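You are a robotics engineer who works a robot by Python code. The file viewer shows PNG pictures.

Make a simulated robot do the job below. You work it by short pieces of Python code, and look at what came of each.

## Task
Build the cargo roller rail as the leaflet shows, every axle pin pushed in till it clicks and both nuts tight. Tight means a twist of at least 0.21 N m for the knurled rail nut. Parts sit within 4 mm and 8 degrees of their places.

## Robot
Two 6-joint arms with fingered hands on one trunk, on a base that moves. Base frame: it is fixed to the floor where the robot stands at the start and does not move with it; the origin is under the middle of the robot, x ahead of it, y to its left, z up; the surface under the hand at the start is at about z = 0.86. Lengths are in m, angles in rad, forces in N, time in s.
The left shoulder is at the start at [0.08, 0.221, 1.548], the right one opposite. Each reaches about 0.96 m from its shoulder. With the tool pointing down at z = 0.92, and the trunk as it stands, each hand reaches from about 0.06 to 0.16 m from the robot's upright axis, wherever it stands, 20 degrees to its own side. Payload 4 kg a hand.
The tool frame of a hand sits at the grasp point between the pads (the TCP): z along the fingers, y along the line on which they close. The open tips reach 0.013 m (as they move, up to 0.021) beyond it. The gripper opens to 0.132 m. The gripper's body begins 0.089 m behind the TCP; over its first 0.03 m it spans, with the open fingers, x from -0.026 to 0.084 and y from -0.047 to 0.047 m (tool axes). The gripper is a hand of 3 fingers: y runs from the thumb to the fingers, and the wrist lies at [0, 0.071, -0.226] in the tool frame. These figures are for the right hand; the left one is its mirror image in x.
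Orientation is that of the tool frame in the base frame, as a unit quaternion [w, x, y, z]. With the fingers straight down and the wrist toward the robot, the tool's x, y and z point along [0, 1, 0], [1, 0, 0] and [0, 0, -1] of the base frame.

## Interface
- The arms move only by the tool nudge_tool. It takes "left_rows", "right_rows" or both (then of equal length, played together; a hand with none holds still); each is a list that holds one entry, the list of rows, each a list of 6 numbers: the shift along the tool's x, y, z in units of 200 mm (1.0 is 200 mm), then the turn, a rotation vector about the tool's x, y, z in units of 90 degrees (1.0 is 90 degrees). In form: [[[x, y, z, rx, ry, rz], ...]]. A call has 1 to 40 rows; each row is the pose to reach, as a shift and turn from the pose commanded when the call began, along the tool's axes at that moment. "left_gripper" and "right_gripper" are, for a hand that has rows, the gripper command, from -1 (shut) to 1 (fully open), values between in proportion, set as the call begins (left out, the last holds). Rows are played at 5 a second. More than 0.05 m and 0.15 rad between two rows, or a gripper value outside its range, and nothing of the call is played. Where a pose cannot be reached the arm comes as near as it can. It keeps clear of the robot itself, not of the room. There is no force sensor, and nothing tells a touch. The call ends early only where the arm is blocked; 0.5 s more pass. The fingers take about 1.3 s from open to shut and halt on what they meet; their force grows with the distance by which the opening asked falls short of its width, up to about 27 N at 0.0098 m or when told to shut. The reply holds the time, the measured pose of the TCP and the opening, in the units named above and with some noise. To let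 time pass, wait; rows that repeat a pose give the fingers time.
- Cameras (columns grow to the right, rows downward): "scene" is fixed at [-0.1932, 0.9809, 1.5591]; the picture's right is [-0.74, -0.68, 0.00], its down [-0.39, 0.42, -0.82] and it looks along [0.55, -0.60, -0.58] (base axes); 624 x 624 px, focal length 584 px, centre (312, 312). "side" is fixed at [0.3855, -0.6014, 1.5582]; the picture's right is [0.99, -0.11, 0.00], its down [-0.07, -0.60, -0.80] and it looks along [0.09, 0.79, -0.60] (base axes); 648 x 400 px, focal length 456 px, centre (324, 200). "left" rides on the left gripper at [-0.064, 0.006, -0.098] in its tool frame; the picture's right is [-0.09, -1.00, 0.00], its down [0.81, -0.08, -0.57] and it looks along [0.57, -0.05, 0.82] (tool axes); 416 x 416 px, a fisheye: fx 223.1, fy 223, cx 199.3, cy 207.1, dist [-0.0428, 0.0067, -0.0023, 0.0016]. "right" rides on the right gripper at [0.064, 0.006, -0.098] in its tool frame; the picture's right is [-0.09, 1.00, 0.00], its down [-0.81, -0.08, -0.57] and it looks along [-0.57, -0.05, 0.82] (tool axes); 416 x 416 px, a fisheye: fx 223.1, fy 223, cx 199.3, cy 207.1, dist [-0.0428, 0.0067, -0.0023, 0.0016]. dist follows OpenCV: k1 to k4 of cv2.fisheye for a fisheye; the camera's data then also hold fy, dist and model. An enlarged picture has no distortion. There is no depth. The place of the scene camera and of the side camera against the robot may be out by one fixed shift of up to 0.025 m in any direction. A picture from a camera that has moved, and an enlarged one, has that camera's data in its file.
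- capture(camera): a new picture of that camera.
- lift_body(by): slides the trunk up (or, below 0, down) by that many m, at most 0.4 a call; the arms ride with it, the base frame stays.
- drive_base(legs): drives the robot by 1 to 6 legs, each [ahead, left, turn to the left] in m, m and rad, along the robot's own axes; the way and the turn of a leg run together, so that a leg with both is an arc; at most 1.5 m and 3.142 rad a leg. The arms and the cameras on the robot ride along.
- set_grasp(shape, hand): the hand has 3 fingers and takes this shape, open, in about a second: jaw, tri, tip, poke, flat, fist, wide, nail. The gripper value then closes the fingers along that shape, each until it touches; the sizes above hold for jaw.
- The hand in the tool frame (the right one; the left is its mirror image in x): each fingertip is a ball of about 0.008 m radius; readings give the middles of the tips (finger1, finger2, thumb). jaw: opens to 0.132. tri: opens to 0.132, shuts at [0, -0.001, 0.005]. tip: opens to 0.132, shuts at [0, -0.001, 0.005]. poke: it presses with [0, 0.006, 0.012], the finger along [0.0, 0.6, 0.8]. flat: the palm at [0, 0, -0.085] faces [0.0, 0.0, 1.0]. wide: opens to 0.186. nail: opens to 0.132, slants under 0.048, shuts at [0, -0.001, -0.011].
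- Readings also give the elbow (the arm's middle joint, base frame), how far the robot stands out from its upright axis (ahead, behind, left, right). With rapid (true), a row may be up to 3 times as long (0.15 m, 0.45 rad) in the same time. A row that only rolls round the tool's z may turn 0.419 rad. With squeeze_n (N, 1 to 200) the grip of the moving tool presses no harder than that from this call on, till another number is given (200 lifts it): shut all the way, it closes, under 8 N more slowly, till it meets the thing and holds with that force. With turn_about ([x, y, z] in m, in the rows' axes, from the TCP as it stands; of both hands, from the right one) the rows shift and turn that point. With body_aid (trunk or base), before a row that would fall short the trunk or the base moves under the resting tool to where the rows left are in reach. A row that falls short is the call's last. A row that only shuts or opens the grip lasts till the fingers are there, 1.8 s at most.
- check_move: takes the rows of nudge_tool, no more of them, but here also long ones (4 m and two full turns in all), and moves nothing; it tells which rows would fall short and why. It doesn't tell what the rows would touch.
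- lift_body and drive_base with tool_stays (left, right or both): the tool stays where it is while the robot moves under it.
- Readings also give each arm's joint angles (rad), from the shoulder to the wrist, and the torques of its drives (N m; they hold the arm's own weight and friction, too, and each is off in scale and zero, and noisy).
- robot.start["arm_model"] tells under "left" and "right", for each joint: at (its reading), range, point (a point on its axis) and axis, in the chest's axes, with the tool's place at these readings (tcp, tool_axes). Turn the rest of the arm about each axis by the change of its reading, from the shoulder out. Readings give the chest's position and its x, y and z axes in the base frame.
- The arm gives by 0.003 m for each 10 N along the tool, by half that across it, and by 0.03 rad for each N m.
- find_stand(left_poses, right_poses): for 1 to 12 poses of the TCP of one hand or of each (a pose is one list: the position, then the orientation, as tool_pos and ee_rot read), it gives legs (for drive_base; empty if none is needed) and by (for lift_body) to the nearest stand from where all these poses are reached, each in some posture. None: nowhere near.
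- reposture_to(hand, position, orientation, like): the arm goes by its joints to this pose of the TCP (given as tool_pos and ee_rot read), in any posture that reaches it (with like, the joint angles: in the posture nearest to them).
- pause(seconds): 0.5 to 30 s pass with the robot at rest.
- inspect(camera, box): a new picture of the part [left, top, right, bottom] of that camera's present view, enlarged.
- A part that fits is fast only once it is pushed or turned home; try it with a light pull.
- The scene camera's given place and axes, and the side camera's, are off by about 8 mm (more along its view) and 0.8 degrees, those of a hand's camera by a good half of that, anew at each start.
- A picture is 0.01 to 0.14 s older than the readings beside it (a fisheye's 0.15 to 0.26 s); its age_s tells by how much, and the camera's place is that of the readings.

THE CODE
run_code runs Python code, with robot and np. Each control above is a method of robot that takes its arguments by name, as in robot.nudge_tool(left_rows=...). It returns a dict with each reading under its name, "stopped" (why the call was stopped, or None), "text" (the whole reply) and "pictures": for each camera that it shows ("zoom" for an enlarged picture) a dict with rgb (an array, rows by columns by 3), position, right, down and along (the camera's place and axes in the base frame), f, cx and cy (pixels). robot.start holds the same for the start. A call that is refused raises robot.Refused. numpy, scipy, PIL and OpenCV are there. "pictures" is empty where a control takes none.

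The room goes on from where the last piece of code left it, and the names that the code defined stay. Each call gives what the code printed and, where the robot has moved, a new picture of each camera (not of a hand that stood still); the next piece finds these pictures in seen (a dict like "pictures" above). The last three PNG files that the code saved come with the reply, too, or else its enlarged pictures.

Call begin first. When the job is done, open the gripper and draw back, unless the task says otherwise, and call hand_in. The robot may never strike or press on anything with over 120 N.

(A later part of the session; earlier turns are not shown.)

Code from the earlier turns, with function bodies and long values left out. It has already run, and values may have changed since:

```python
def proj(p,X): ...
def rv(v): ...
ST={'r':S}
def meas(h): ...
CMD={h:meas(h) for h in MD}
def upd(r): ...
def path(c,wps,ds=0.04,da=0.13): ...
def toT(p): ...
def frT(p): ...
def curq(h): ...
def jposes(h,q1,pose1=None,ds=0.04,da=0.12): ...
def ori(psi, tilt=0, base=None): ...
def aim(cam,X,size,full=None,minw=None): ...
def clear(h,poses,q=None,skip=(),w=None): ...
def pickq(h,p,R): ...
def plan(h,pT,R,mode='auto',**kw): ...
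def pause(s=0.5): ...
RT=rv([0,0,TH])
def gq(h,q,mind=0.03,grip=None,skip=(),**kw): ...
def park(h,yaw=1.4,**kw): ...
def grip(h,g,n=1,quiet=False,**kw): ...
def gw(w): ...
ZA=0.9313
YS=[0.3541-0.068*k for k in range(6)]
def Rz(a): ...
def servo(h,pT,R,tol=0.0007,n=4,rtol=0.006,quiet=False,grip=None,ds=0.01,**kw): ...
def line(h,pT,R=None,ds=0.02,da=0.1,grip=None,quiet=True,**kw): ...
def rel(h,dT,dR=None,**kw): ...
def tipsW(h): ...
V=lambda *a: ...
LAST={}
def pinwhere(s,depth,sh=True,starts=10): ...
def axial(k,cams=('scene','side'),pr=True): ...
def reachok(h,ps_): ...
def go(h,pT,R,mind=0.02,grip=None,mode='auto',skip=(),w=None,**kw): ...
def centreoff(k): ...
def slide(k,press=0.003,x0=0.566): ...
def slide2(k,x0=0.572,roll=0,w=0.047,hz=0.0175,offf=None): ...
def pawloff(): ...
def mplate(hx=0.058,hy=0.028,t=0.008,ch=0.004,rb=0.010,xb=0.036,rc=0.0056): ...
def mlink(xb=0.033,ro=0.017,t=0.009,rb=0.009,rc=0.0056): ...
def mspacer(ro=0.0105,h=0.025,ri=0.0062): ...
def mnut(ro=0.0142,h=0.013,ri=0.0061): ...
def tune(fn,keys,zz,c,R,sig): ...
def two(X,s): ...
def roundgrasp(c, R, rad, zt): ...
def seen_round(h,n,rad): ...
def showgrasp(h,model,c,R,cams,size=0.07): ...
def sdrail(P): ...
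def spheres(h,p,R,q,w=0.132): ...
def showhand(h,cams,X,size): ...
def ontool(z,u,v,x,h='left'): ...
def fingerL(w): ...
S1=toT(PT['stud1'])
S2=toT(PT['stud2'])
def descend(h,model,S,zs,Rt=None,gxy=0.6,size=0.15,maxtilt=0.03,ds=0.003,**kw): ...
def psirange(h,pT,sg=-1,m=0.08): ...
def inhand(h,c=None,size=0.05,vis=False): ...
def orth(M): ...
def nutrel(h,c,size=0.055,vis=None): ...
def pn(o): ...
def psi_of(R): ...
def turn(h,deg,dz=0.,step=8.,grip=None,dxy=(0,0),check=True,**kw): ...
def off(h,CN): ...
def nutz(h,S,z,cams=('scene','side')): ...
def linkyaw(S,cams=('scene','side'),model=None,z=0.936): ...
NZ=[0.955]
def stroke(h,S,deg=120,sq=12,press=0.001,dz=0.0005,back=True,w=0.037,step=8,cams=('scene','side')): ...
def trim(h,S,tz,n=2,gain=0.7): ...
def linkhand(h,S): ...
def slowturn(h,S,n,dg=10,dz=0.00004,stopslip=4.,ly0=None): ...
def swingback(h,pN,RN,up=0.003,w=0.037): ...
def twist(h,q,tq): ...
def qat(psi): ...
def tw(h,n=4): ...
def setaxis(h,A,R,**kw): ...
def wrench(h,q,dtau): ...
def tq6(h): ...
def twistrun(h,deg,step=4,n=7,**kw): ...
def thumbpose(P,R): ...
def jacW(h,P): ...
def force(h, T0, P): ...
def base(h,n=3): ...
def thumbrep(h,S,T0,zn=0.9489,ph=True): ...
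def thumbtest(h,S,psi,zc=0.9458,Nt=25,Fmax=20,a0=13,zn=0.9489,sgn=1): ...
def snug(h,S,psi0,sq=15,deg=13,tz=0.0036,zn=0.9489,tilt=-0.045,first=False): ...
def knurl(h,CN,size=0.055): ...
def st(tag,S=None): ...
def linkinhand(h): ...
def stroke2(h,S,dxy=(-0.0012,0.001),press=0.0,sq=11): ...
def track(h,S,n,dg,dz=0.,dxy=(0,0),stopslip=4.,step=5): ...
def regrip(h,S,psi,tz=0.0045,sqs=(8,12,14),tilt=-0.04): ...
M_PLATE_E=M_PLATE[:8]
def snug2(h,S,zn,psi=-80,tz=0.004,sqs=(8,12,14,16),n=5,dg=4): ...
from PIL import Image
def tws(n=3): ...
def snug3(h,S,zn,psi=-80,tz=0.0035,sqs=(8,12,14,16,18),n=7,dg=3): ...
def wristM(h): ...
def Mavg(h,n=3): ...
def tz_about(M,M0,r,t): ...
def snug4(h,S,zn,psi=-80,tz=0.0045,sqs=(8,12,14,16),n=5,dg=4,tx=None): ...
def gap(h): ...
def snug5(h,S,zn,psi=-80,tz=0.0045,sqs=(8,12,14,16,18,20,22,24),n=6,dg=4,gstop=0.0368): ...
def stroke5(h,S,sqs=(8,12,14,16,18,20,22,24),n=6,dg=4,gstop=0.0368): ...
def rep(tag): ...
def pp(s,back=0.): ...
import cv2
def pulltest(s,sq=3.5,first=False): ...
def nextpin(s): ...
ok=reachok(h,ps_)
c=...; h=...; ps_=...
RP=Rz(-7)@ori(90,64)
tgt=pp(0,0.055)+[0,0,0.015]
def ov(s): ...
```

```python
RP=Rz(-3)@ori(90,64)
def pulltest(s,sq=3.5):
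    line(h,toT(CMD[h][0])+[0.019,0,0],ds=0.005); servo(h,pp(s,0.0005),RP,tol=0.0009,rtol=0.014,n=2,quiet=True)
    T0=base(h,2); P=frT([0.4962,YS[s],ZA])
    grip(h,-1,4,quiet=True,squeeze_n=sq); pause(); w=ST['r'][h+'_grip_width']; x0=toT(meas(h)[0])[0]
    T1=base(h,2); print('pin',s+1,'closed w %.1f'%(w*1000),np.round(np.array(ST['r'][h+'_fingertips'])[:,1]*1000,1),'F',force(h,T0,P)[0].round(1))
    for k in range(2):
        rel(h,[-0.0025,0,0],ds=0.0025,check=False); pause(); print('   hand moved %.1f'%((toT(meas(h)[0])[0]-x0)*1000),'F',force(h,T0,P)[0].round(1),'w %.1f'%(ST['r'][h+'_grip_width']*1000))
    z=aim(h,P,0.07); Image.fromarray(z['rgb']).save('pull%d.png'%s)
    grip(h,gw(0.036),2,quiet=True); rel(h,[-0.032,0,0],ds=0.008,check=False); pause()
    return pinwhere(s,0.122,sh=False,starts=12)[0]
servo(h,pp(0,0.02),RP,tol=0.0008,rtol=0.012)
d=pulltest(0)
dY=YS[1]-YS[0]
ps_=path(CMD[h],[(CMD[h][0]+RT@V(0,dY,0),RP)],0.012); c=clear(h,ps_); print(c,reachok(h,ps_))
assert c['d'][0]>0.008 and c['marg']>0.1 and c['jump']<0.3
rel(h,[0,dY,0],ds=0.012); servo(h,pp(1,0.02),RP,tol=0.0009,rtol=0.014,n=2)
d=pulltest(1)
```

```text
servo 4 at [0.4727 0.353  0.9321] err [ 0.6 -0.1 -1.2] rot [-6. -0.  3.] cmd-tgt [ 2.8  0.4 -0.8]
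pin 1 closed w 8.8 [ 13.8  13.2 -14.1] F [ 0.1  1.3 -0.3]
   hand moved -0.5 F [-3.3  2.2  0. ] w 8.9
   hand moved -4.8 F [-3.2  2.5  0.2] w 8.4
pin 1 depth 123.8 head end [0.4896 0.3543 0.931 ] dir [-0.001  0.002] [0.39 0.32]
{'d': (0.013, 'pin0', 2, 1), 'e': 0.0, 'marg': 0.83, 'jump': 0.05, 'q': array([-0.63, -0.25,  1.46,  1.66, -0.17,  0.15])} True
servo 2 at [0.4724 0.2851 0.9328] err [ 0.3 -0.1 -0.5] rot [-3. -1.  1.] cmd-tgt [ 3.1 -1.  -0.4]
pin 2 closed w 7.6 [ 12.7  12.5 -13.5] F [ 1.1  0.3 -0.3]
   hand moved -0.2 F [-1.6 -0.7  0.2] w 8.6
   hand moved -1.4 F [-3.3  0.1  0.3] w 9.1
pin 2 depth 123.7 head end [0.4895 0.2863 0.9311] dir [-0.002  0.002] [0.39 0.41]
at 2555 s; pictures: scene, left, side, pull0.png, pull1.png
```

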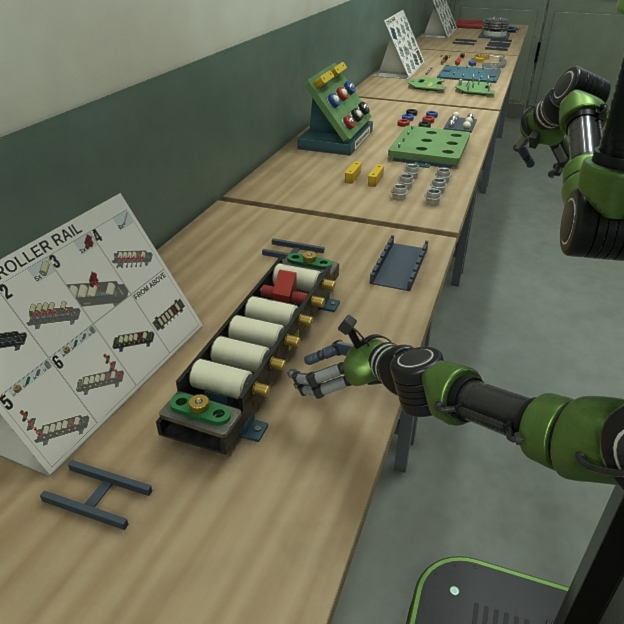

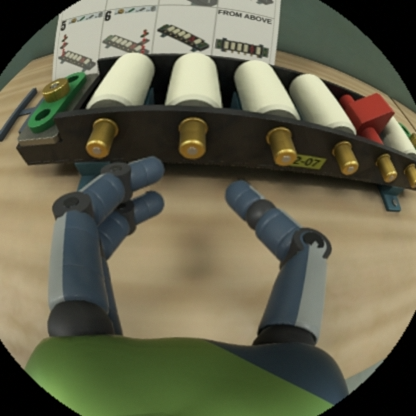

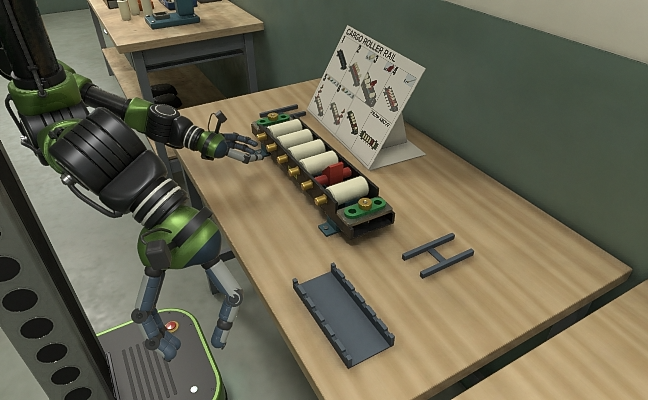

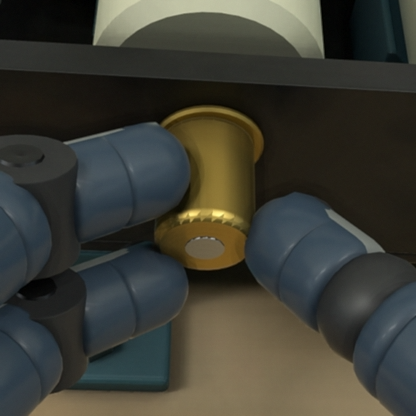

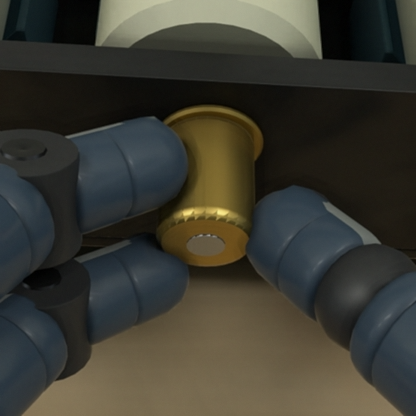

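```python
line(h,pp(0,0.045)+[0,0,0.008],RP,ds=0.012)
line(h,pp(0,0.055)+[0,0.02,0.015],RP,ds=0.012)
ps_=jposes(h,np.array([1.4,-0.2,2.2,0.4,-1.2,0.2])); c=clear(h,ps_); ok=reachok(h,ps_); print(c,ok)
gq(h,[1.4,-0.2,2.2,0.4,-1.2,0.2],mind=0.025)
for hh in ('left','right'): grip(hh,1.0,2,squeeze_n=200)
pause()
for s in range(6): pinwhere(s,0.123,sh=False)
print([round(centreoff(k)*1000,1) for k in (0,1,2,3,5)]); pawloff()
for S_ in (S1,S2):
    c_,R_,sc_=nutz('left',S_,0.949)
    print('link',linkyaw(S_)[0],'plate',linkyaw(S_,model=M_PLATE_E,z=0.927)[0],'nut',toT(c_))
a=robot.inspect(camera='scene',box=[140,240,360,460])['pictures']['zoom']['rgb']
b=robot.inspect(camera='side',box=[230,100,430,250])['pictures']['zoom']['rgb']
c=robot.inspect(camera='scene',box=[150,370,280,470])['pictures']['zoom']['rgb']
Image.fromarray(a).save('fa.png');Image.fromarray(b).save('fb.png');Image.fromarray(c).save('fc.png')
```

```text
{'d': (0.029, 'pin0', 0, 24), 'e': 0.0, 'marg': 0.37, 'jump': 0.1, 'q': array([ 1.4, -0.2,  2.2,  0.4, -1.2,  0.2])} True
left at [0.1903 1.0046 1.2127] err mm [-1.5  2.3  1.5] rot [-0.003 -0.004 -0.005] w 0.0365
w 0.1317 [[-0.0119, 0.0744, 0.0046], [0.0118, 0.0738, 0.0047], [0.0003, -0.0759, 0.004]]
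w 0.1316 [[0.0124, 0.0729, 0.0055], [-0.0125, 0.074, 0.0055], [0.0004, -0.0751, 0.004]]
pin 1 depth 123.8 head end [0.4896 0.3543 0.931 ] dir [-0.001  0.002] [0.41 0.34]
pin 2 depth 123.7 head end [0.4895 0.2864 0.9311] dir [-0.002  0.002] [0.39 0.38]
pin 3 depth 123.8 head end [0.4896 0.2183 0.9309] dir [-0.001  0.003] [0.33 0.46]
pin 4 depth 123.7 head end [0.4895 0.1502 0.9312] dir [-0.001  0.001] [0.38 0.35]
pin 5 depth 123.7 head end [0.4895 0.0824 0.9309] dir [-0.002  0.003] [0.41 0.43]
pin 6 depth 123.6 head end [0.4894 0.0139 0.9315] dir [ 0.002 -0.001] [0.34 0.43]
roller 1 [2.2 1.9 2.3 0.7]
roller 2 [-0.1 -1.4  0.1 -1.7]
roller 3 [ 0.9  0.6  1.1 -0.8]
roller 4 [ 0.  -1.5  0.1 -1.8]
roller 6 [ 0.6 -1.2  0.8 -1.3]
[np.float64(1.8), np.float64(-0.5), np.float64(0.5), np.float64(-0.4), np.float64(0.2)]
pawl [-0.  -0.1 -0.3] [0.3 0.1 0. ] [0.33 0.27]
link -3.1 plate -2.7 nut [0.5715 0.429  0.9489]
link -1.5 plate -1.0 nut [ 0.5713 -0.0609  0.9495]
at 2566 s; pictures: scene, right, left, side, fa.png, fb.png, fc.png
```

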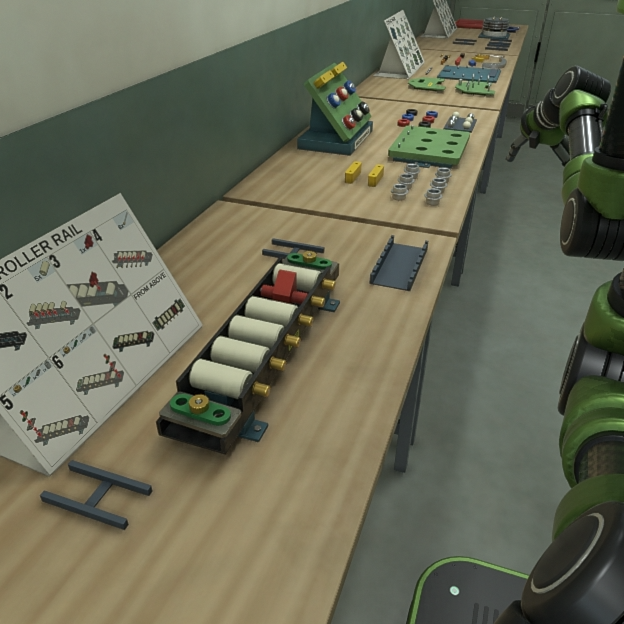

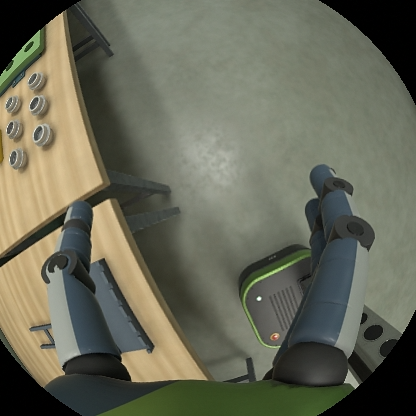

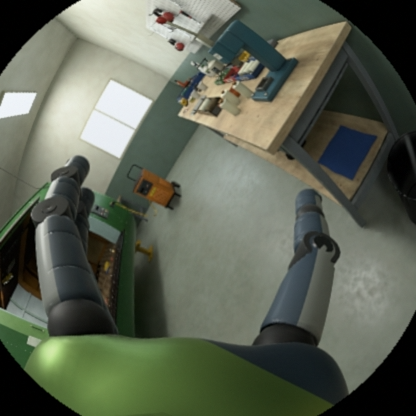

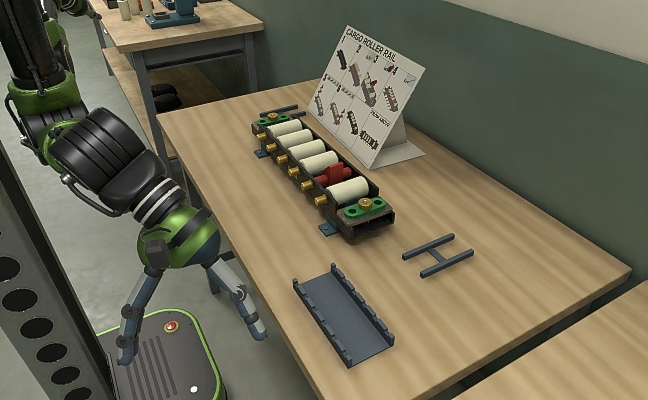

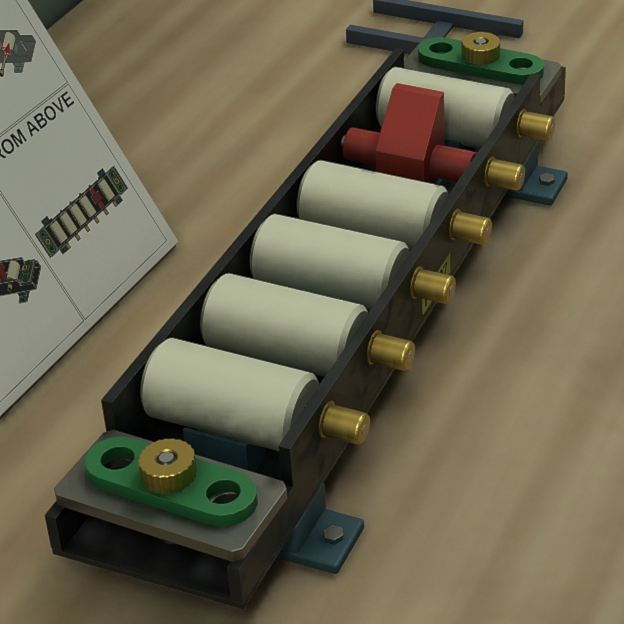

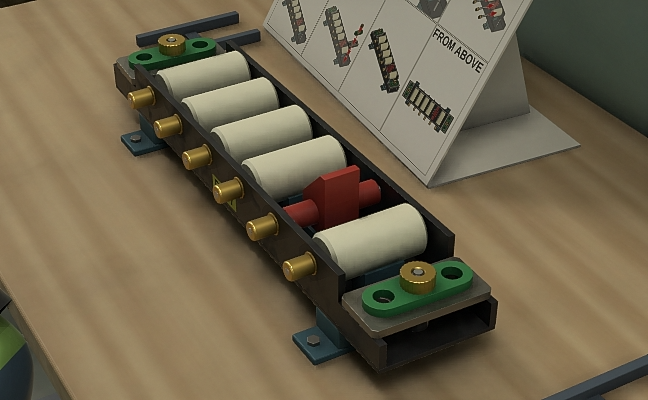

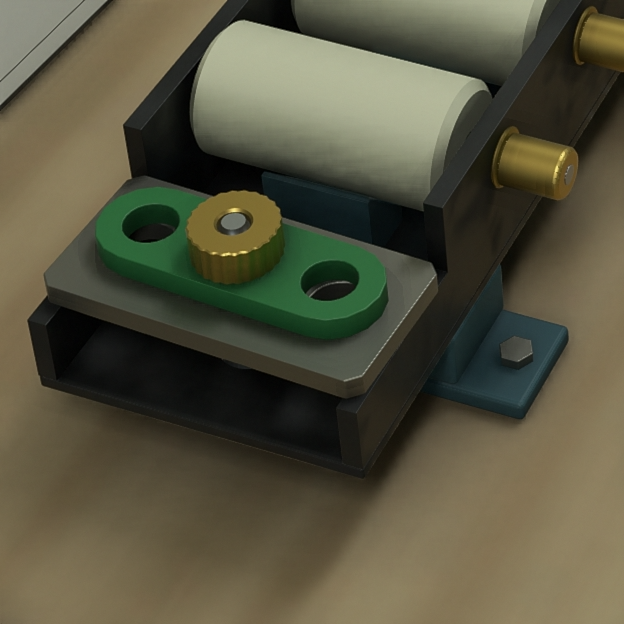

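```python
h='right'; S=S2; NZ[0]=0.9494
grip(h,gw(0.037),2,quiet=True,squeeze_n=4)
go(h,[S2[0]-0.05,S2[1]-0.04,1.13],ori(-170),mind=0.03)
line(h,[S2[0]-0.03,S2[1]-0.02,1.07],ori(-160),da=0.12)
line(h,[S2[0],S2[1],1.02],ori(-100),da=0.12)
A=frT([S[0],S[1],0.9494]); Rtl=ori(-80)@rv([-0.04,0,0])
setaxis(h,A+[0,0,0.04],Rtl,da=0.12); setaxis(h,A+[0,0,0.008],Rtl,ds=0.008)
trim(h,S,0.006,n=3); trim(h,S,0.004,n=3,gain=0.6); a=st('open',S); M0,r=Mavg(h)
print(curq(h).round(2))
Image.fromarray(LAST['hz'][0]['rgb']).save('n2.png')
```

```text
right at [ 0.5216 -0.0994  1.131 ] err mm [0.4 1.5 1. ] rot [ 0.002 -0.003 -0.004] w 0.0378
  trim 3 [-0.1  0.2 -0.8] tips [0.949  0.9499 0.9488]
  trim 2 [-0.  -0.1 -0.2] tips [0.9471 0.948  0.9469]
open ph 13.7 (7.3, 139, 0.2) (13.7, 104, 7.9) psi -80.2 t [-1.2  4.2  4.2] link -1.5 y [ 26.6  26.1 -27.5] z [947.1 948.  946.9] tw 0.09
[ 0.36  0.51  0.96  0.57 -1.8   1.08]
at 2586 s; pictures: scene, right, side, n2.png
```

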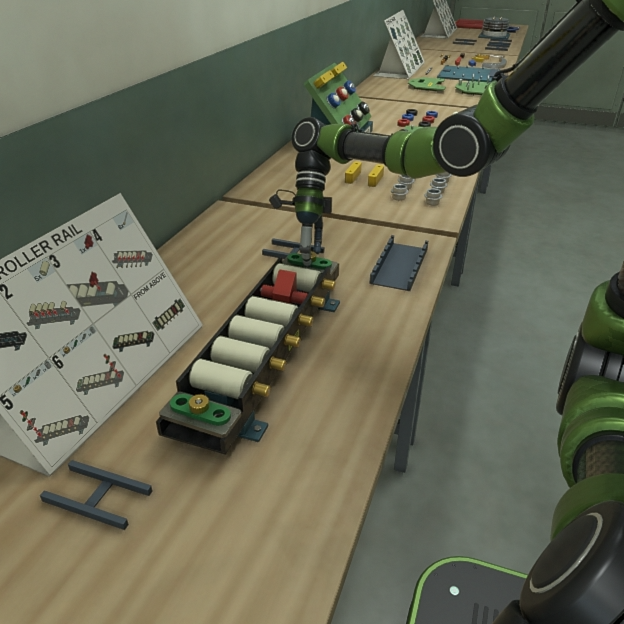

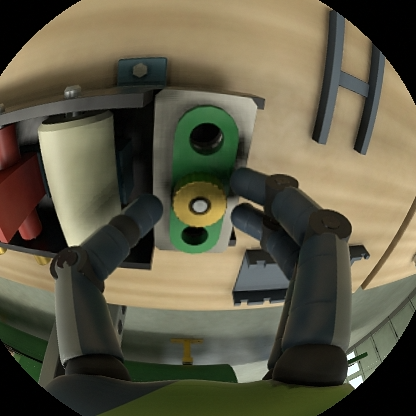

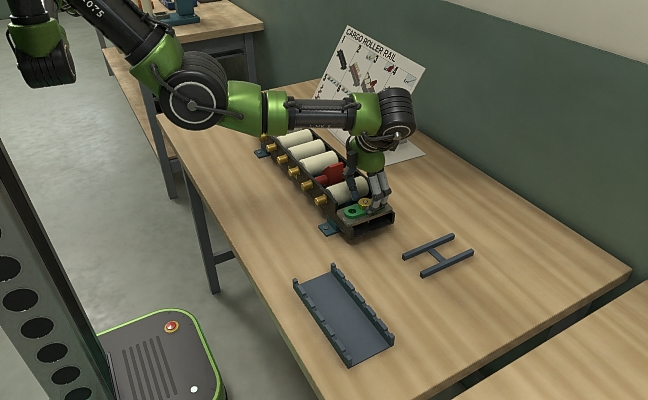

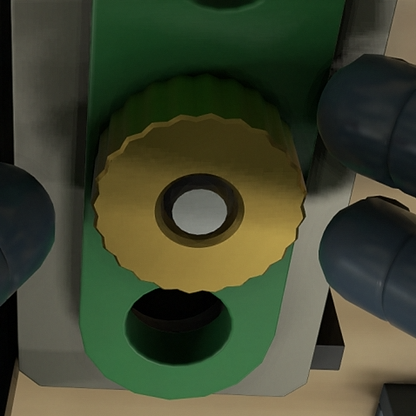

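```python
ok=True
for sq in (4,7,9,11,13,15,17,19,21,24,27):
    rr=grip(h,-1,4 if sq==4 else 2,quiet=True,squeeze_n=sq); pause(); w=ST['r'][h+'_grip_width']; print('   sq',sq,'w %.1f'%(w*1000),np.round(np.array(ST['r'][h+'_fingertips'])[:,1]*1000,1).tolist(),(tipsW(h)[:,2]*1000).round(1))
    if w<0.019 or tipsW(h)[:,2].max()>0.9492: ok=False; break
def rep(tag):
    M1=wristM(h)[0]; M,r=Mavg(h,2); o=st(tag,S); print('    tau now %.2f settled %.2f F'%(tz_about(M1,M0,r,o['t'])[0],tz_about(M,M0,r,o['t'])[0]),tz_about(M,M0,r,o['t'])[1],'w',ST['r'][h+'_grip_width'])
    tp=np.array(ST['r'][h+'_fingertips']); l=linkhand(h,S)[0]
    return not(tp[:2,1].min()<0.014 or tp[2,1]>-0.0145 or l<-3.5 or tipsW(h)[:,2].max()>0.9492), tz_about(M,M0,r,o['t'])[0]
print(ok,rep('sq'))
Image.fromarray(LAST['hz'][0]['rgb']).save('n2.png')
```

```text
sq 4 w 22.5 [20.1, 19.4, -20.1] [946.2 947.9 947. ]
   sq 7 w 22.1 [20.1, 17.6, -20.1] [946.1 947.1 946.9]
   sq 9 w 21.6 [19.1, 17.6, -20.1] [947.5 947.2 947. ]
   sq 11 w 21.9 [19.1, 17.6, -20.1] [947.3 947.  946.8]
   sq 13 w 22.1 [19.1, 17.6, -20.1] [946.2 945.9 945.7]
   sq 15 w 21.8 [19.1, 17.6, -18.8] [946.2 945.9 945.9]
   sq 17 w 21.4 [19.1, 17.6, -18.8] [946.2 945.9 945.9]
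   sq 19 w 21.4 [19.1, 16.3, -18.8] [946.2 945.9 945.9]
   sq 21 w 21.3 [19.1, 16.3, -18.8] [946.1 945.8 945.8]
   sq 24 w 21.5 [19.1, 16.3, -18.8] [946.1 945.8 945.8]
   sq 27 w 21.8 [19.1, 16.3, -19.0] [946.  945.7 945.3]
sq ph 13.8 (4.7, 92, 0.7) (13.5, 55, 7.1) psi -80.2 t [-1.   4.2  3.4] link -1.5 y [ 19.1  16.3 -19. ] z [946.  945.7 945.3] tw 0.11
    tau now -0.06 settled 0.06 F [0.4 0.2] w 0.0218
True (True, 0.06011570220257373)
at 2600 s; pictures: scene, right, side, n2.png
```

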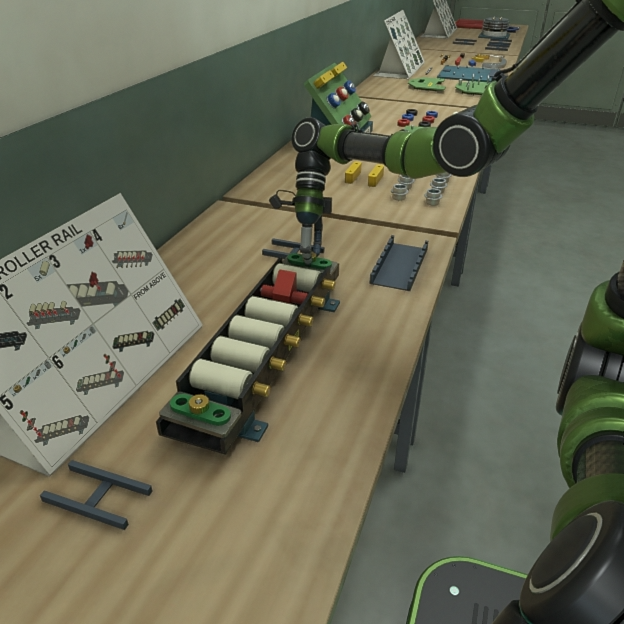

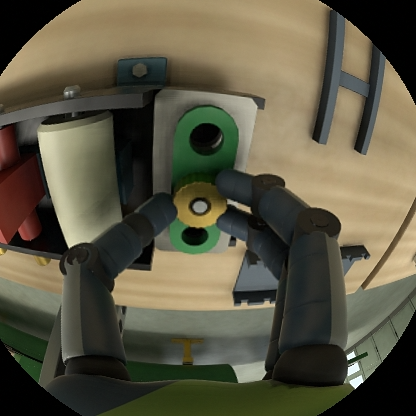

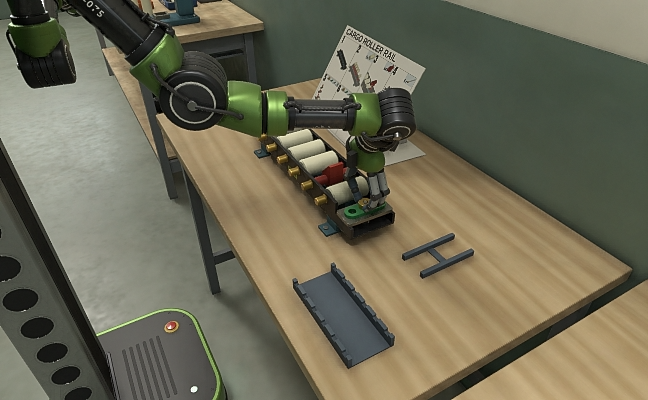

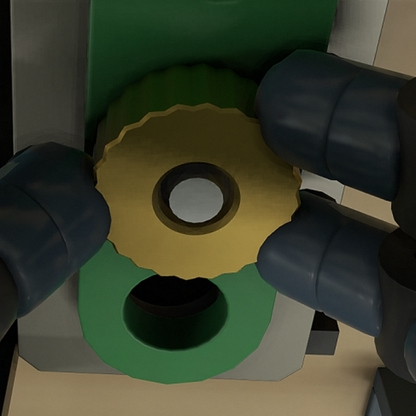

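```python
for i in range(5):
    zt=tipsW(h)[:,2].mean(); dz=float(np.clip(0.9466-zt,-0.0006,0.0004))
    turn(h,-3,dz=dz,step=4,check=False); ok,tau=rep('turn')
    if not ok or tau>0.36: break
Image.fromarray(LAST['hz'][0]['rgb']).save('n2.png')
grip(h,gw(0.040),2,quiet=True,squeeze_n=8); rep('open')
```

```text
turn ph 14.1 (5.8, 93, 0.7) (13.6, 52, 7.4) psi -83.0 t [-1.3  4.1  3.7] link -1.4 y [ 19.1  16.3 -19. ] z [946.1 945.7 945.4] tw 0.17
    tau now 0.12 settled 0.05 F [-1.7  1.6] w 0.0218
turn ph 13.9 (5.7, 92, 0.7) (13.6, 51, 7.3) psi -85.8 t [-1.9  4.   4.8] link -1.5 y [ 17.5  16.3 -19. ] z [945.4 945.9 945.6] tw 0.30
    tau now 0.29 settled 0.23 F [-1.3 -1.8] w 0.022
turn ph 13.1 (14.7, 90, 0.3) (12.9, 50, 7.2) psi -88.9 t [-1.5  4.   3.9] link -1.6 y [ 17.5  16.3 -19.4] z [945.4 945.8 947. ] tw 0.19
    tau now 0.16 settled 0.17 F [-2.5  0.3] w 0.0218
turn ph 13.1 (12.9, 87, 0.4) (12.9, 46, 6.5) psi -91.7 t [-1.5  4.   3.9] link -1.5 y [ 17.5  16.3 -18.1] z [946.4 946.8 947.1] tw 0.30
    tau now 0.44 settled 0.28 F [-3.6 -1. ] w 0.0218
turn ph 13.1 (11.3, 85, 0.3) (12.8, 47, 6.9) psi -94.4 t [-1.8  3.8  3.9] link -1.6 y [ 17.   18.3 -18.7] z [947.4 947.2 947.7] tw 0.52
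    tau now 0.36 settled 0.43 F [-3.7  0.8] w 0.0217
open ph 13.5 (12.3, 133, 0.3) (13.7, 87, 6.1) psi -95.0 t [-1.   2.8  5.4] link -1.5 y [ 28.   27.9 -28.9] z [948.2 948.1 946.4] tw 0.13
    tau now -0.03 settled 0.03 F [-0.2  0.3] w 0.0405
at 2611 s; pictures: scene, right, side, n2.png
```

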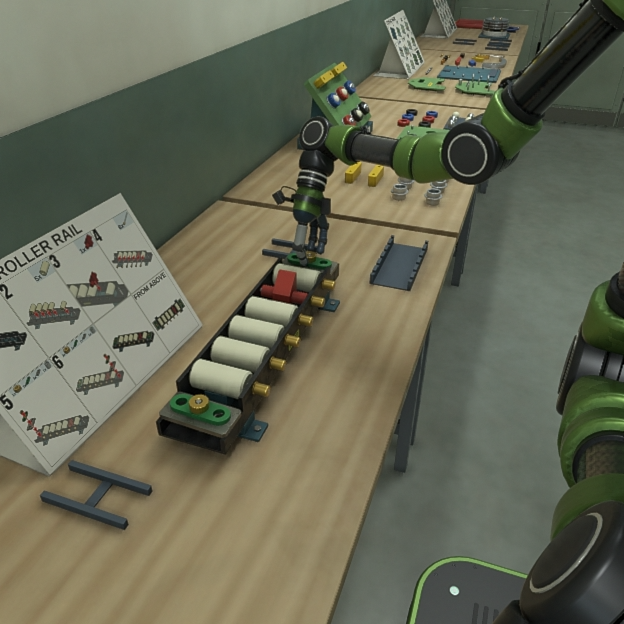

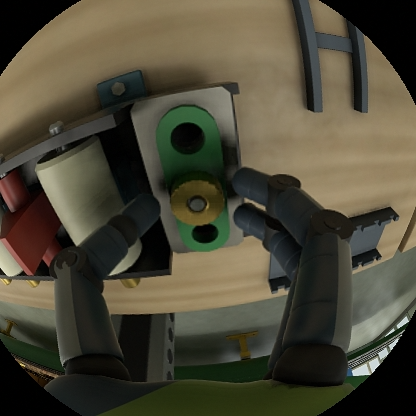

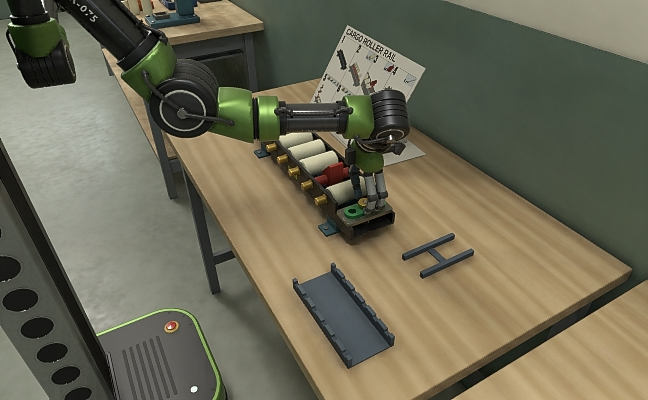

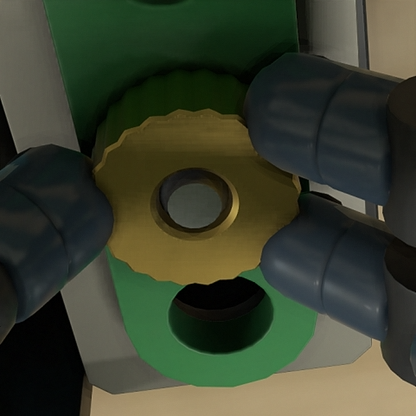

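```python
h='right'
rel(h,[0,0,0.02],ds=0.005,check=False); rel(h,[0,0,0.035],ds=0.01,check=False)
line(h,[S2[0]-0.03,S2[1]-0.02,1.07],ori(-160),da=0.12)
line(h,[S2[0]-0.05,S2[1]-0.04,1.13],ori(-170),da=0.12)
park('right')
grip('right',1.0,2,squeeze_n=200); upd(robot.pause(seconds=3))
for s in range(6): pinwhere(s,0.123,sh=False)
print([round(float(centreoff(k))*1000,1) for k in (0,1,2,3,5)]); pawloff()
for S_ in (S1,S2):
    c_,R_,sc_=nutz('left',S_,0.949)
    print('link',linkyaw(S_)[0],'plate',linkyaw(S_,model=M_PLATE_E,z=0.927)[0],'nut',toT(c_))
print(ST['r']['left_grip_width'],ST['r']['right_grip_width'])
a=robot.inspect(camera='scene',box=[140,240,360,460])['pictures']['zoom']['rgb']
b=robot.inspect(camera='side',box=[230,100,430,250])['pictures']['zoom']['rgb']
c=robot.inspect(camera='scene',box=[0,170,470,560])['pictures']['zoom']['rgb']
Image.fromarray(a).save('fa.png');Image.fromarray(b).save('fb.png');Image.fromarray(c).save('fc.png')
```

```text
right at [ 0.1352 -0.3458  1.0976] err mm [-1.8  0.4 -2.6] rot [-0.    -0.002 -0.005] w 0.0405
w 0.1314 [[0.0118, 0.074, 0.0049], [-0.0117, 0.0731, 0.005], [0.0003, -0.0753, 0.004]]
pin 1 depth 123.8 head end [0.4896 0.3543 0.931 ] dir [-0.001  0.002] [0.4  0.34]
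pin 2 depth 123.7 head end [0.4895 0.2864 0.9311] dir [-0.002  0.002] [0.41 0.38]
pin 3 depth 123.7 head end [0.4895 0.2183 0.9309] dir [-0.001  0.003] [0.31 0.45]
pin 4 depth 123.7 head end [0.4895 0.1502 0.9312] dir [-0.001  0.001] [0.38 0.35]
pin 5 depth 123.7 head end [0.4895 0.0824 0.9309] dir [-0.002  0.003] [0.4  0.43]
pin 6 depth 123.6 head end [0.4894 0.0138 0.9315] dir [ 0.002 -0.001] [0.33 0.43]
roller 1 [2.2 1.9 2.3 0.6]
roller 2 [ 0.  -1.4  0.1 -1.7]
roller 3 [ 0.9  0.6  1.1 -0.8]
roller 4 [ 0.  -1.6  0.1 -1.8]
roller 6 [ 0.6 -1.2  0.8 -1.3]
[1.8, -0.4, 0.5, -0.4, 0.2]
pawl [-0.  -0.1 -0.3] [0.3 0.1 0. ] [0.33 0.27]
link -3.1 plate -2.7 nut [0.5715 0.429  0.9489]
link -1.5 plate -1.0 nut [ 0.5713 -0.0609  0.9495]
0.1317 0.1314
at 2625 s; pictures: scene, right, side, fa.png, fb.png, fc.png
```

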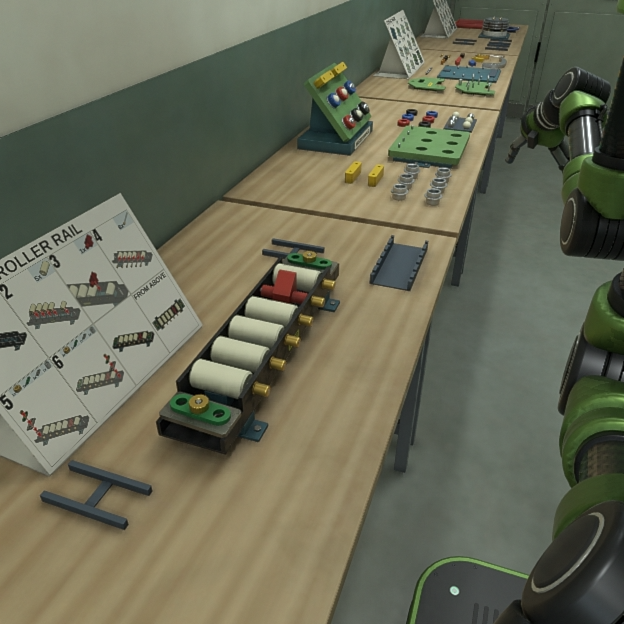

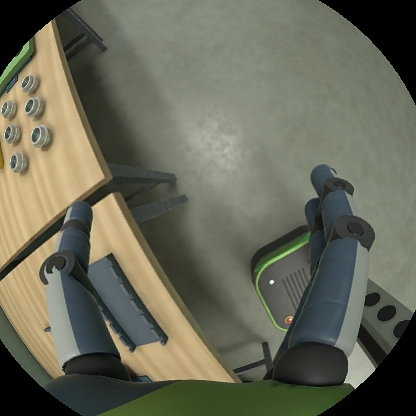

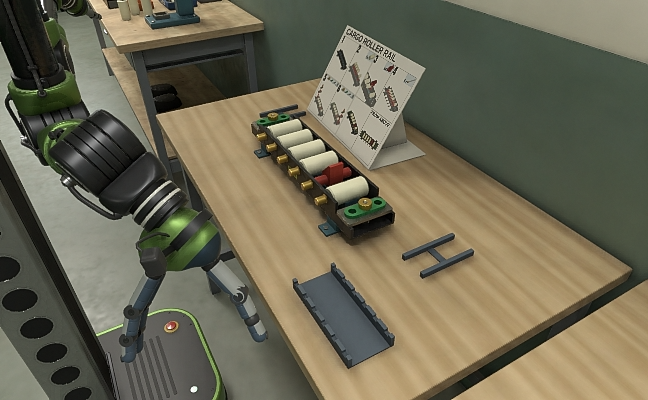

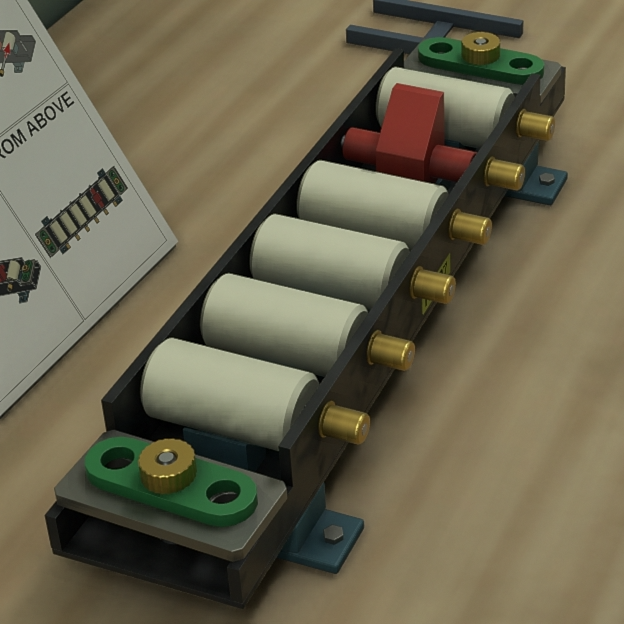

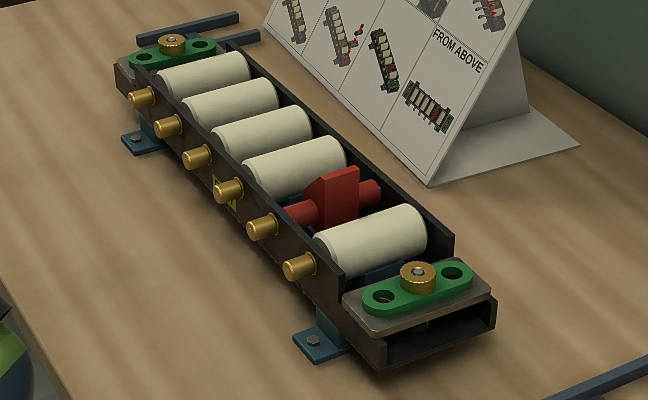

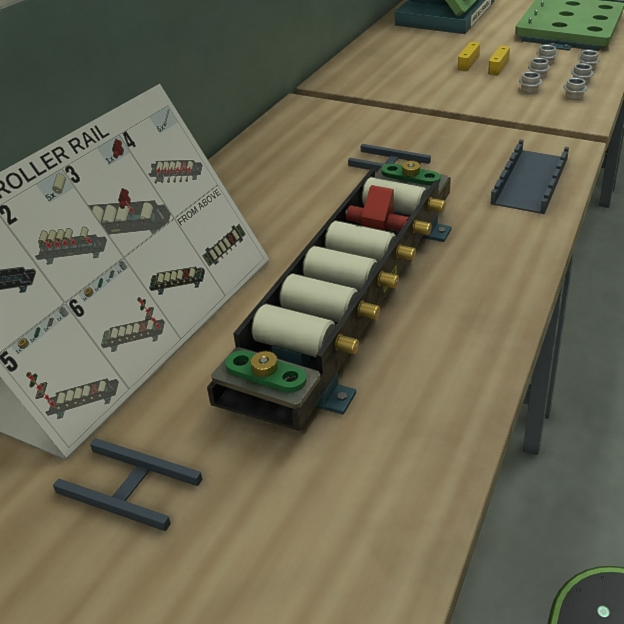

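Request:
hand_in()

```text
Handed in.
```

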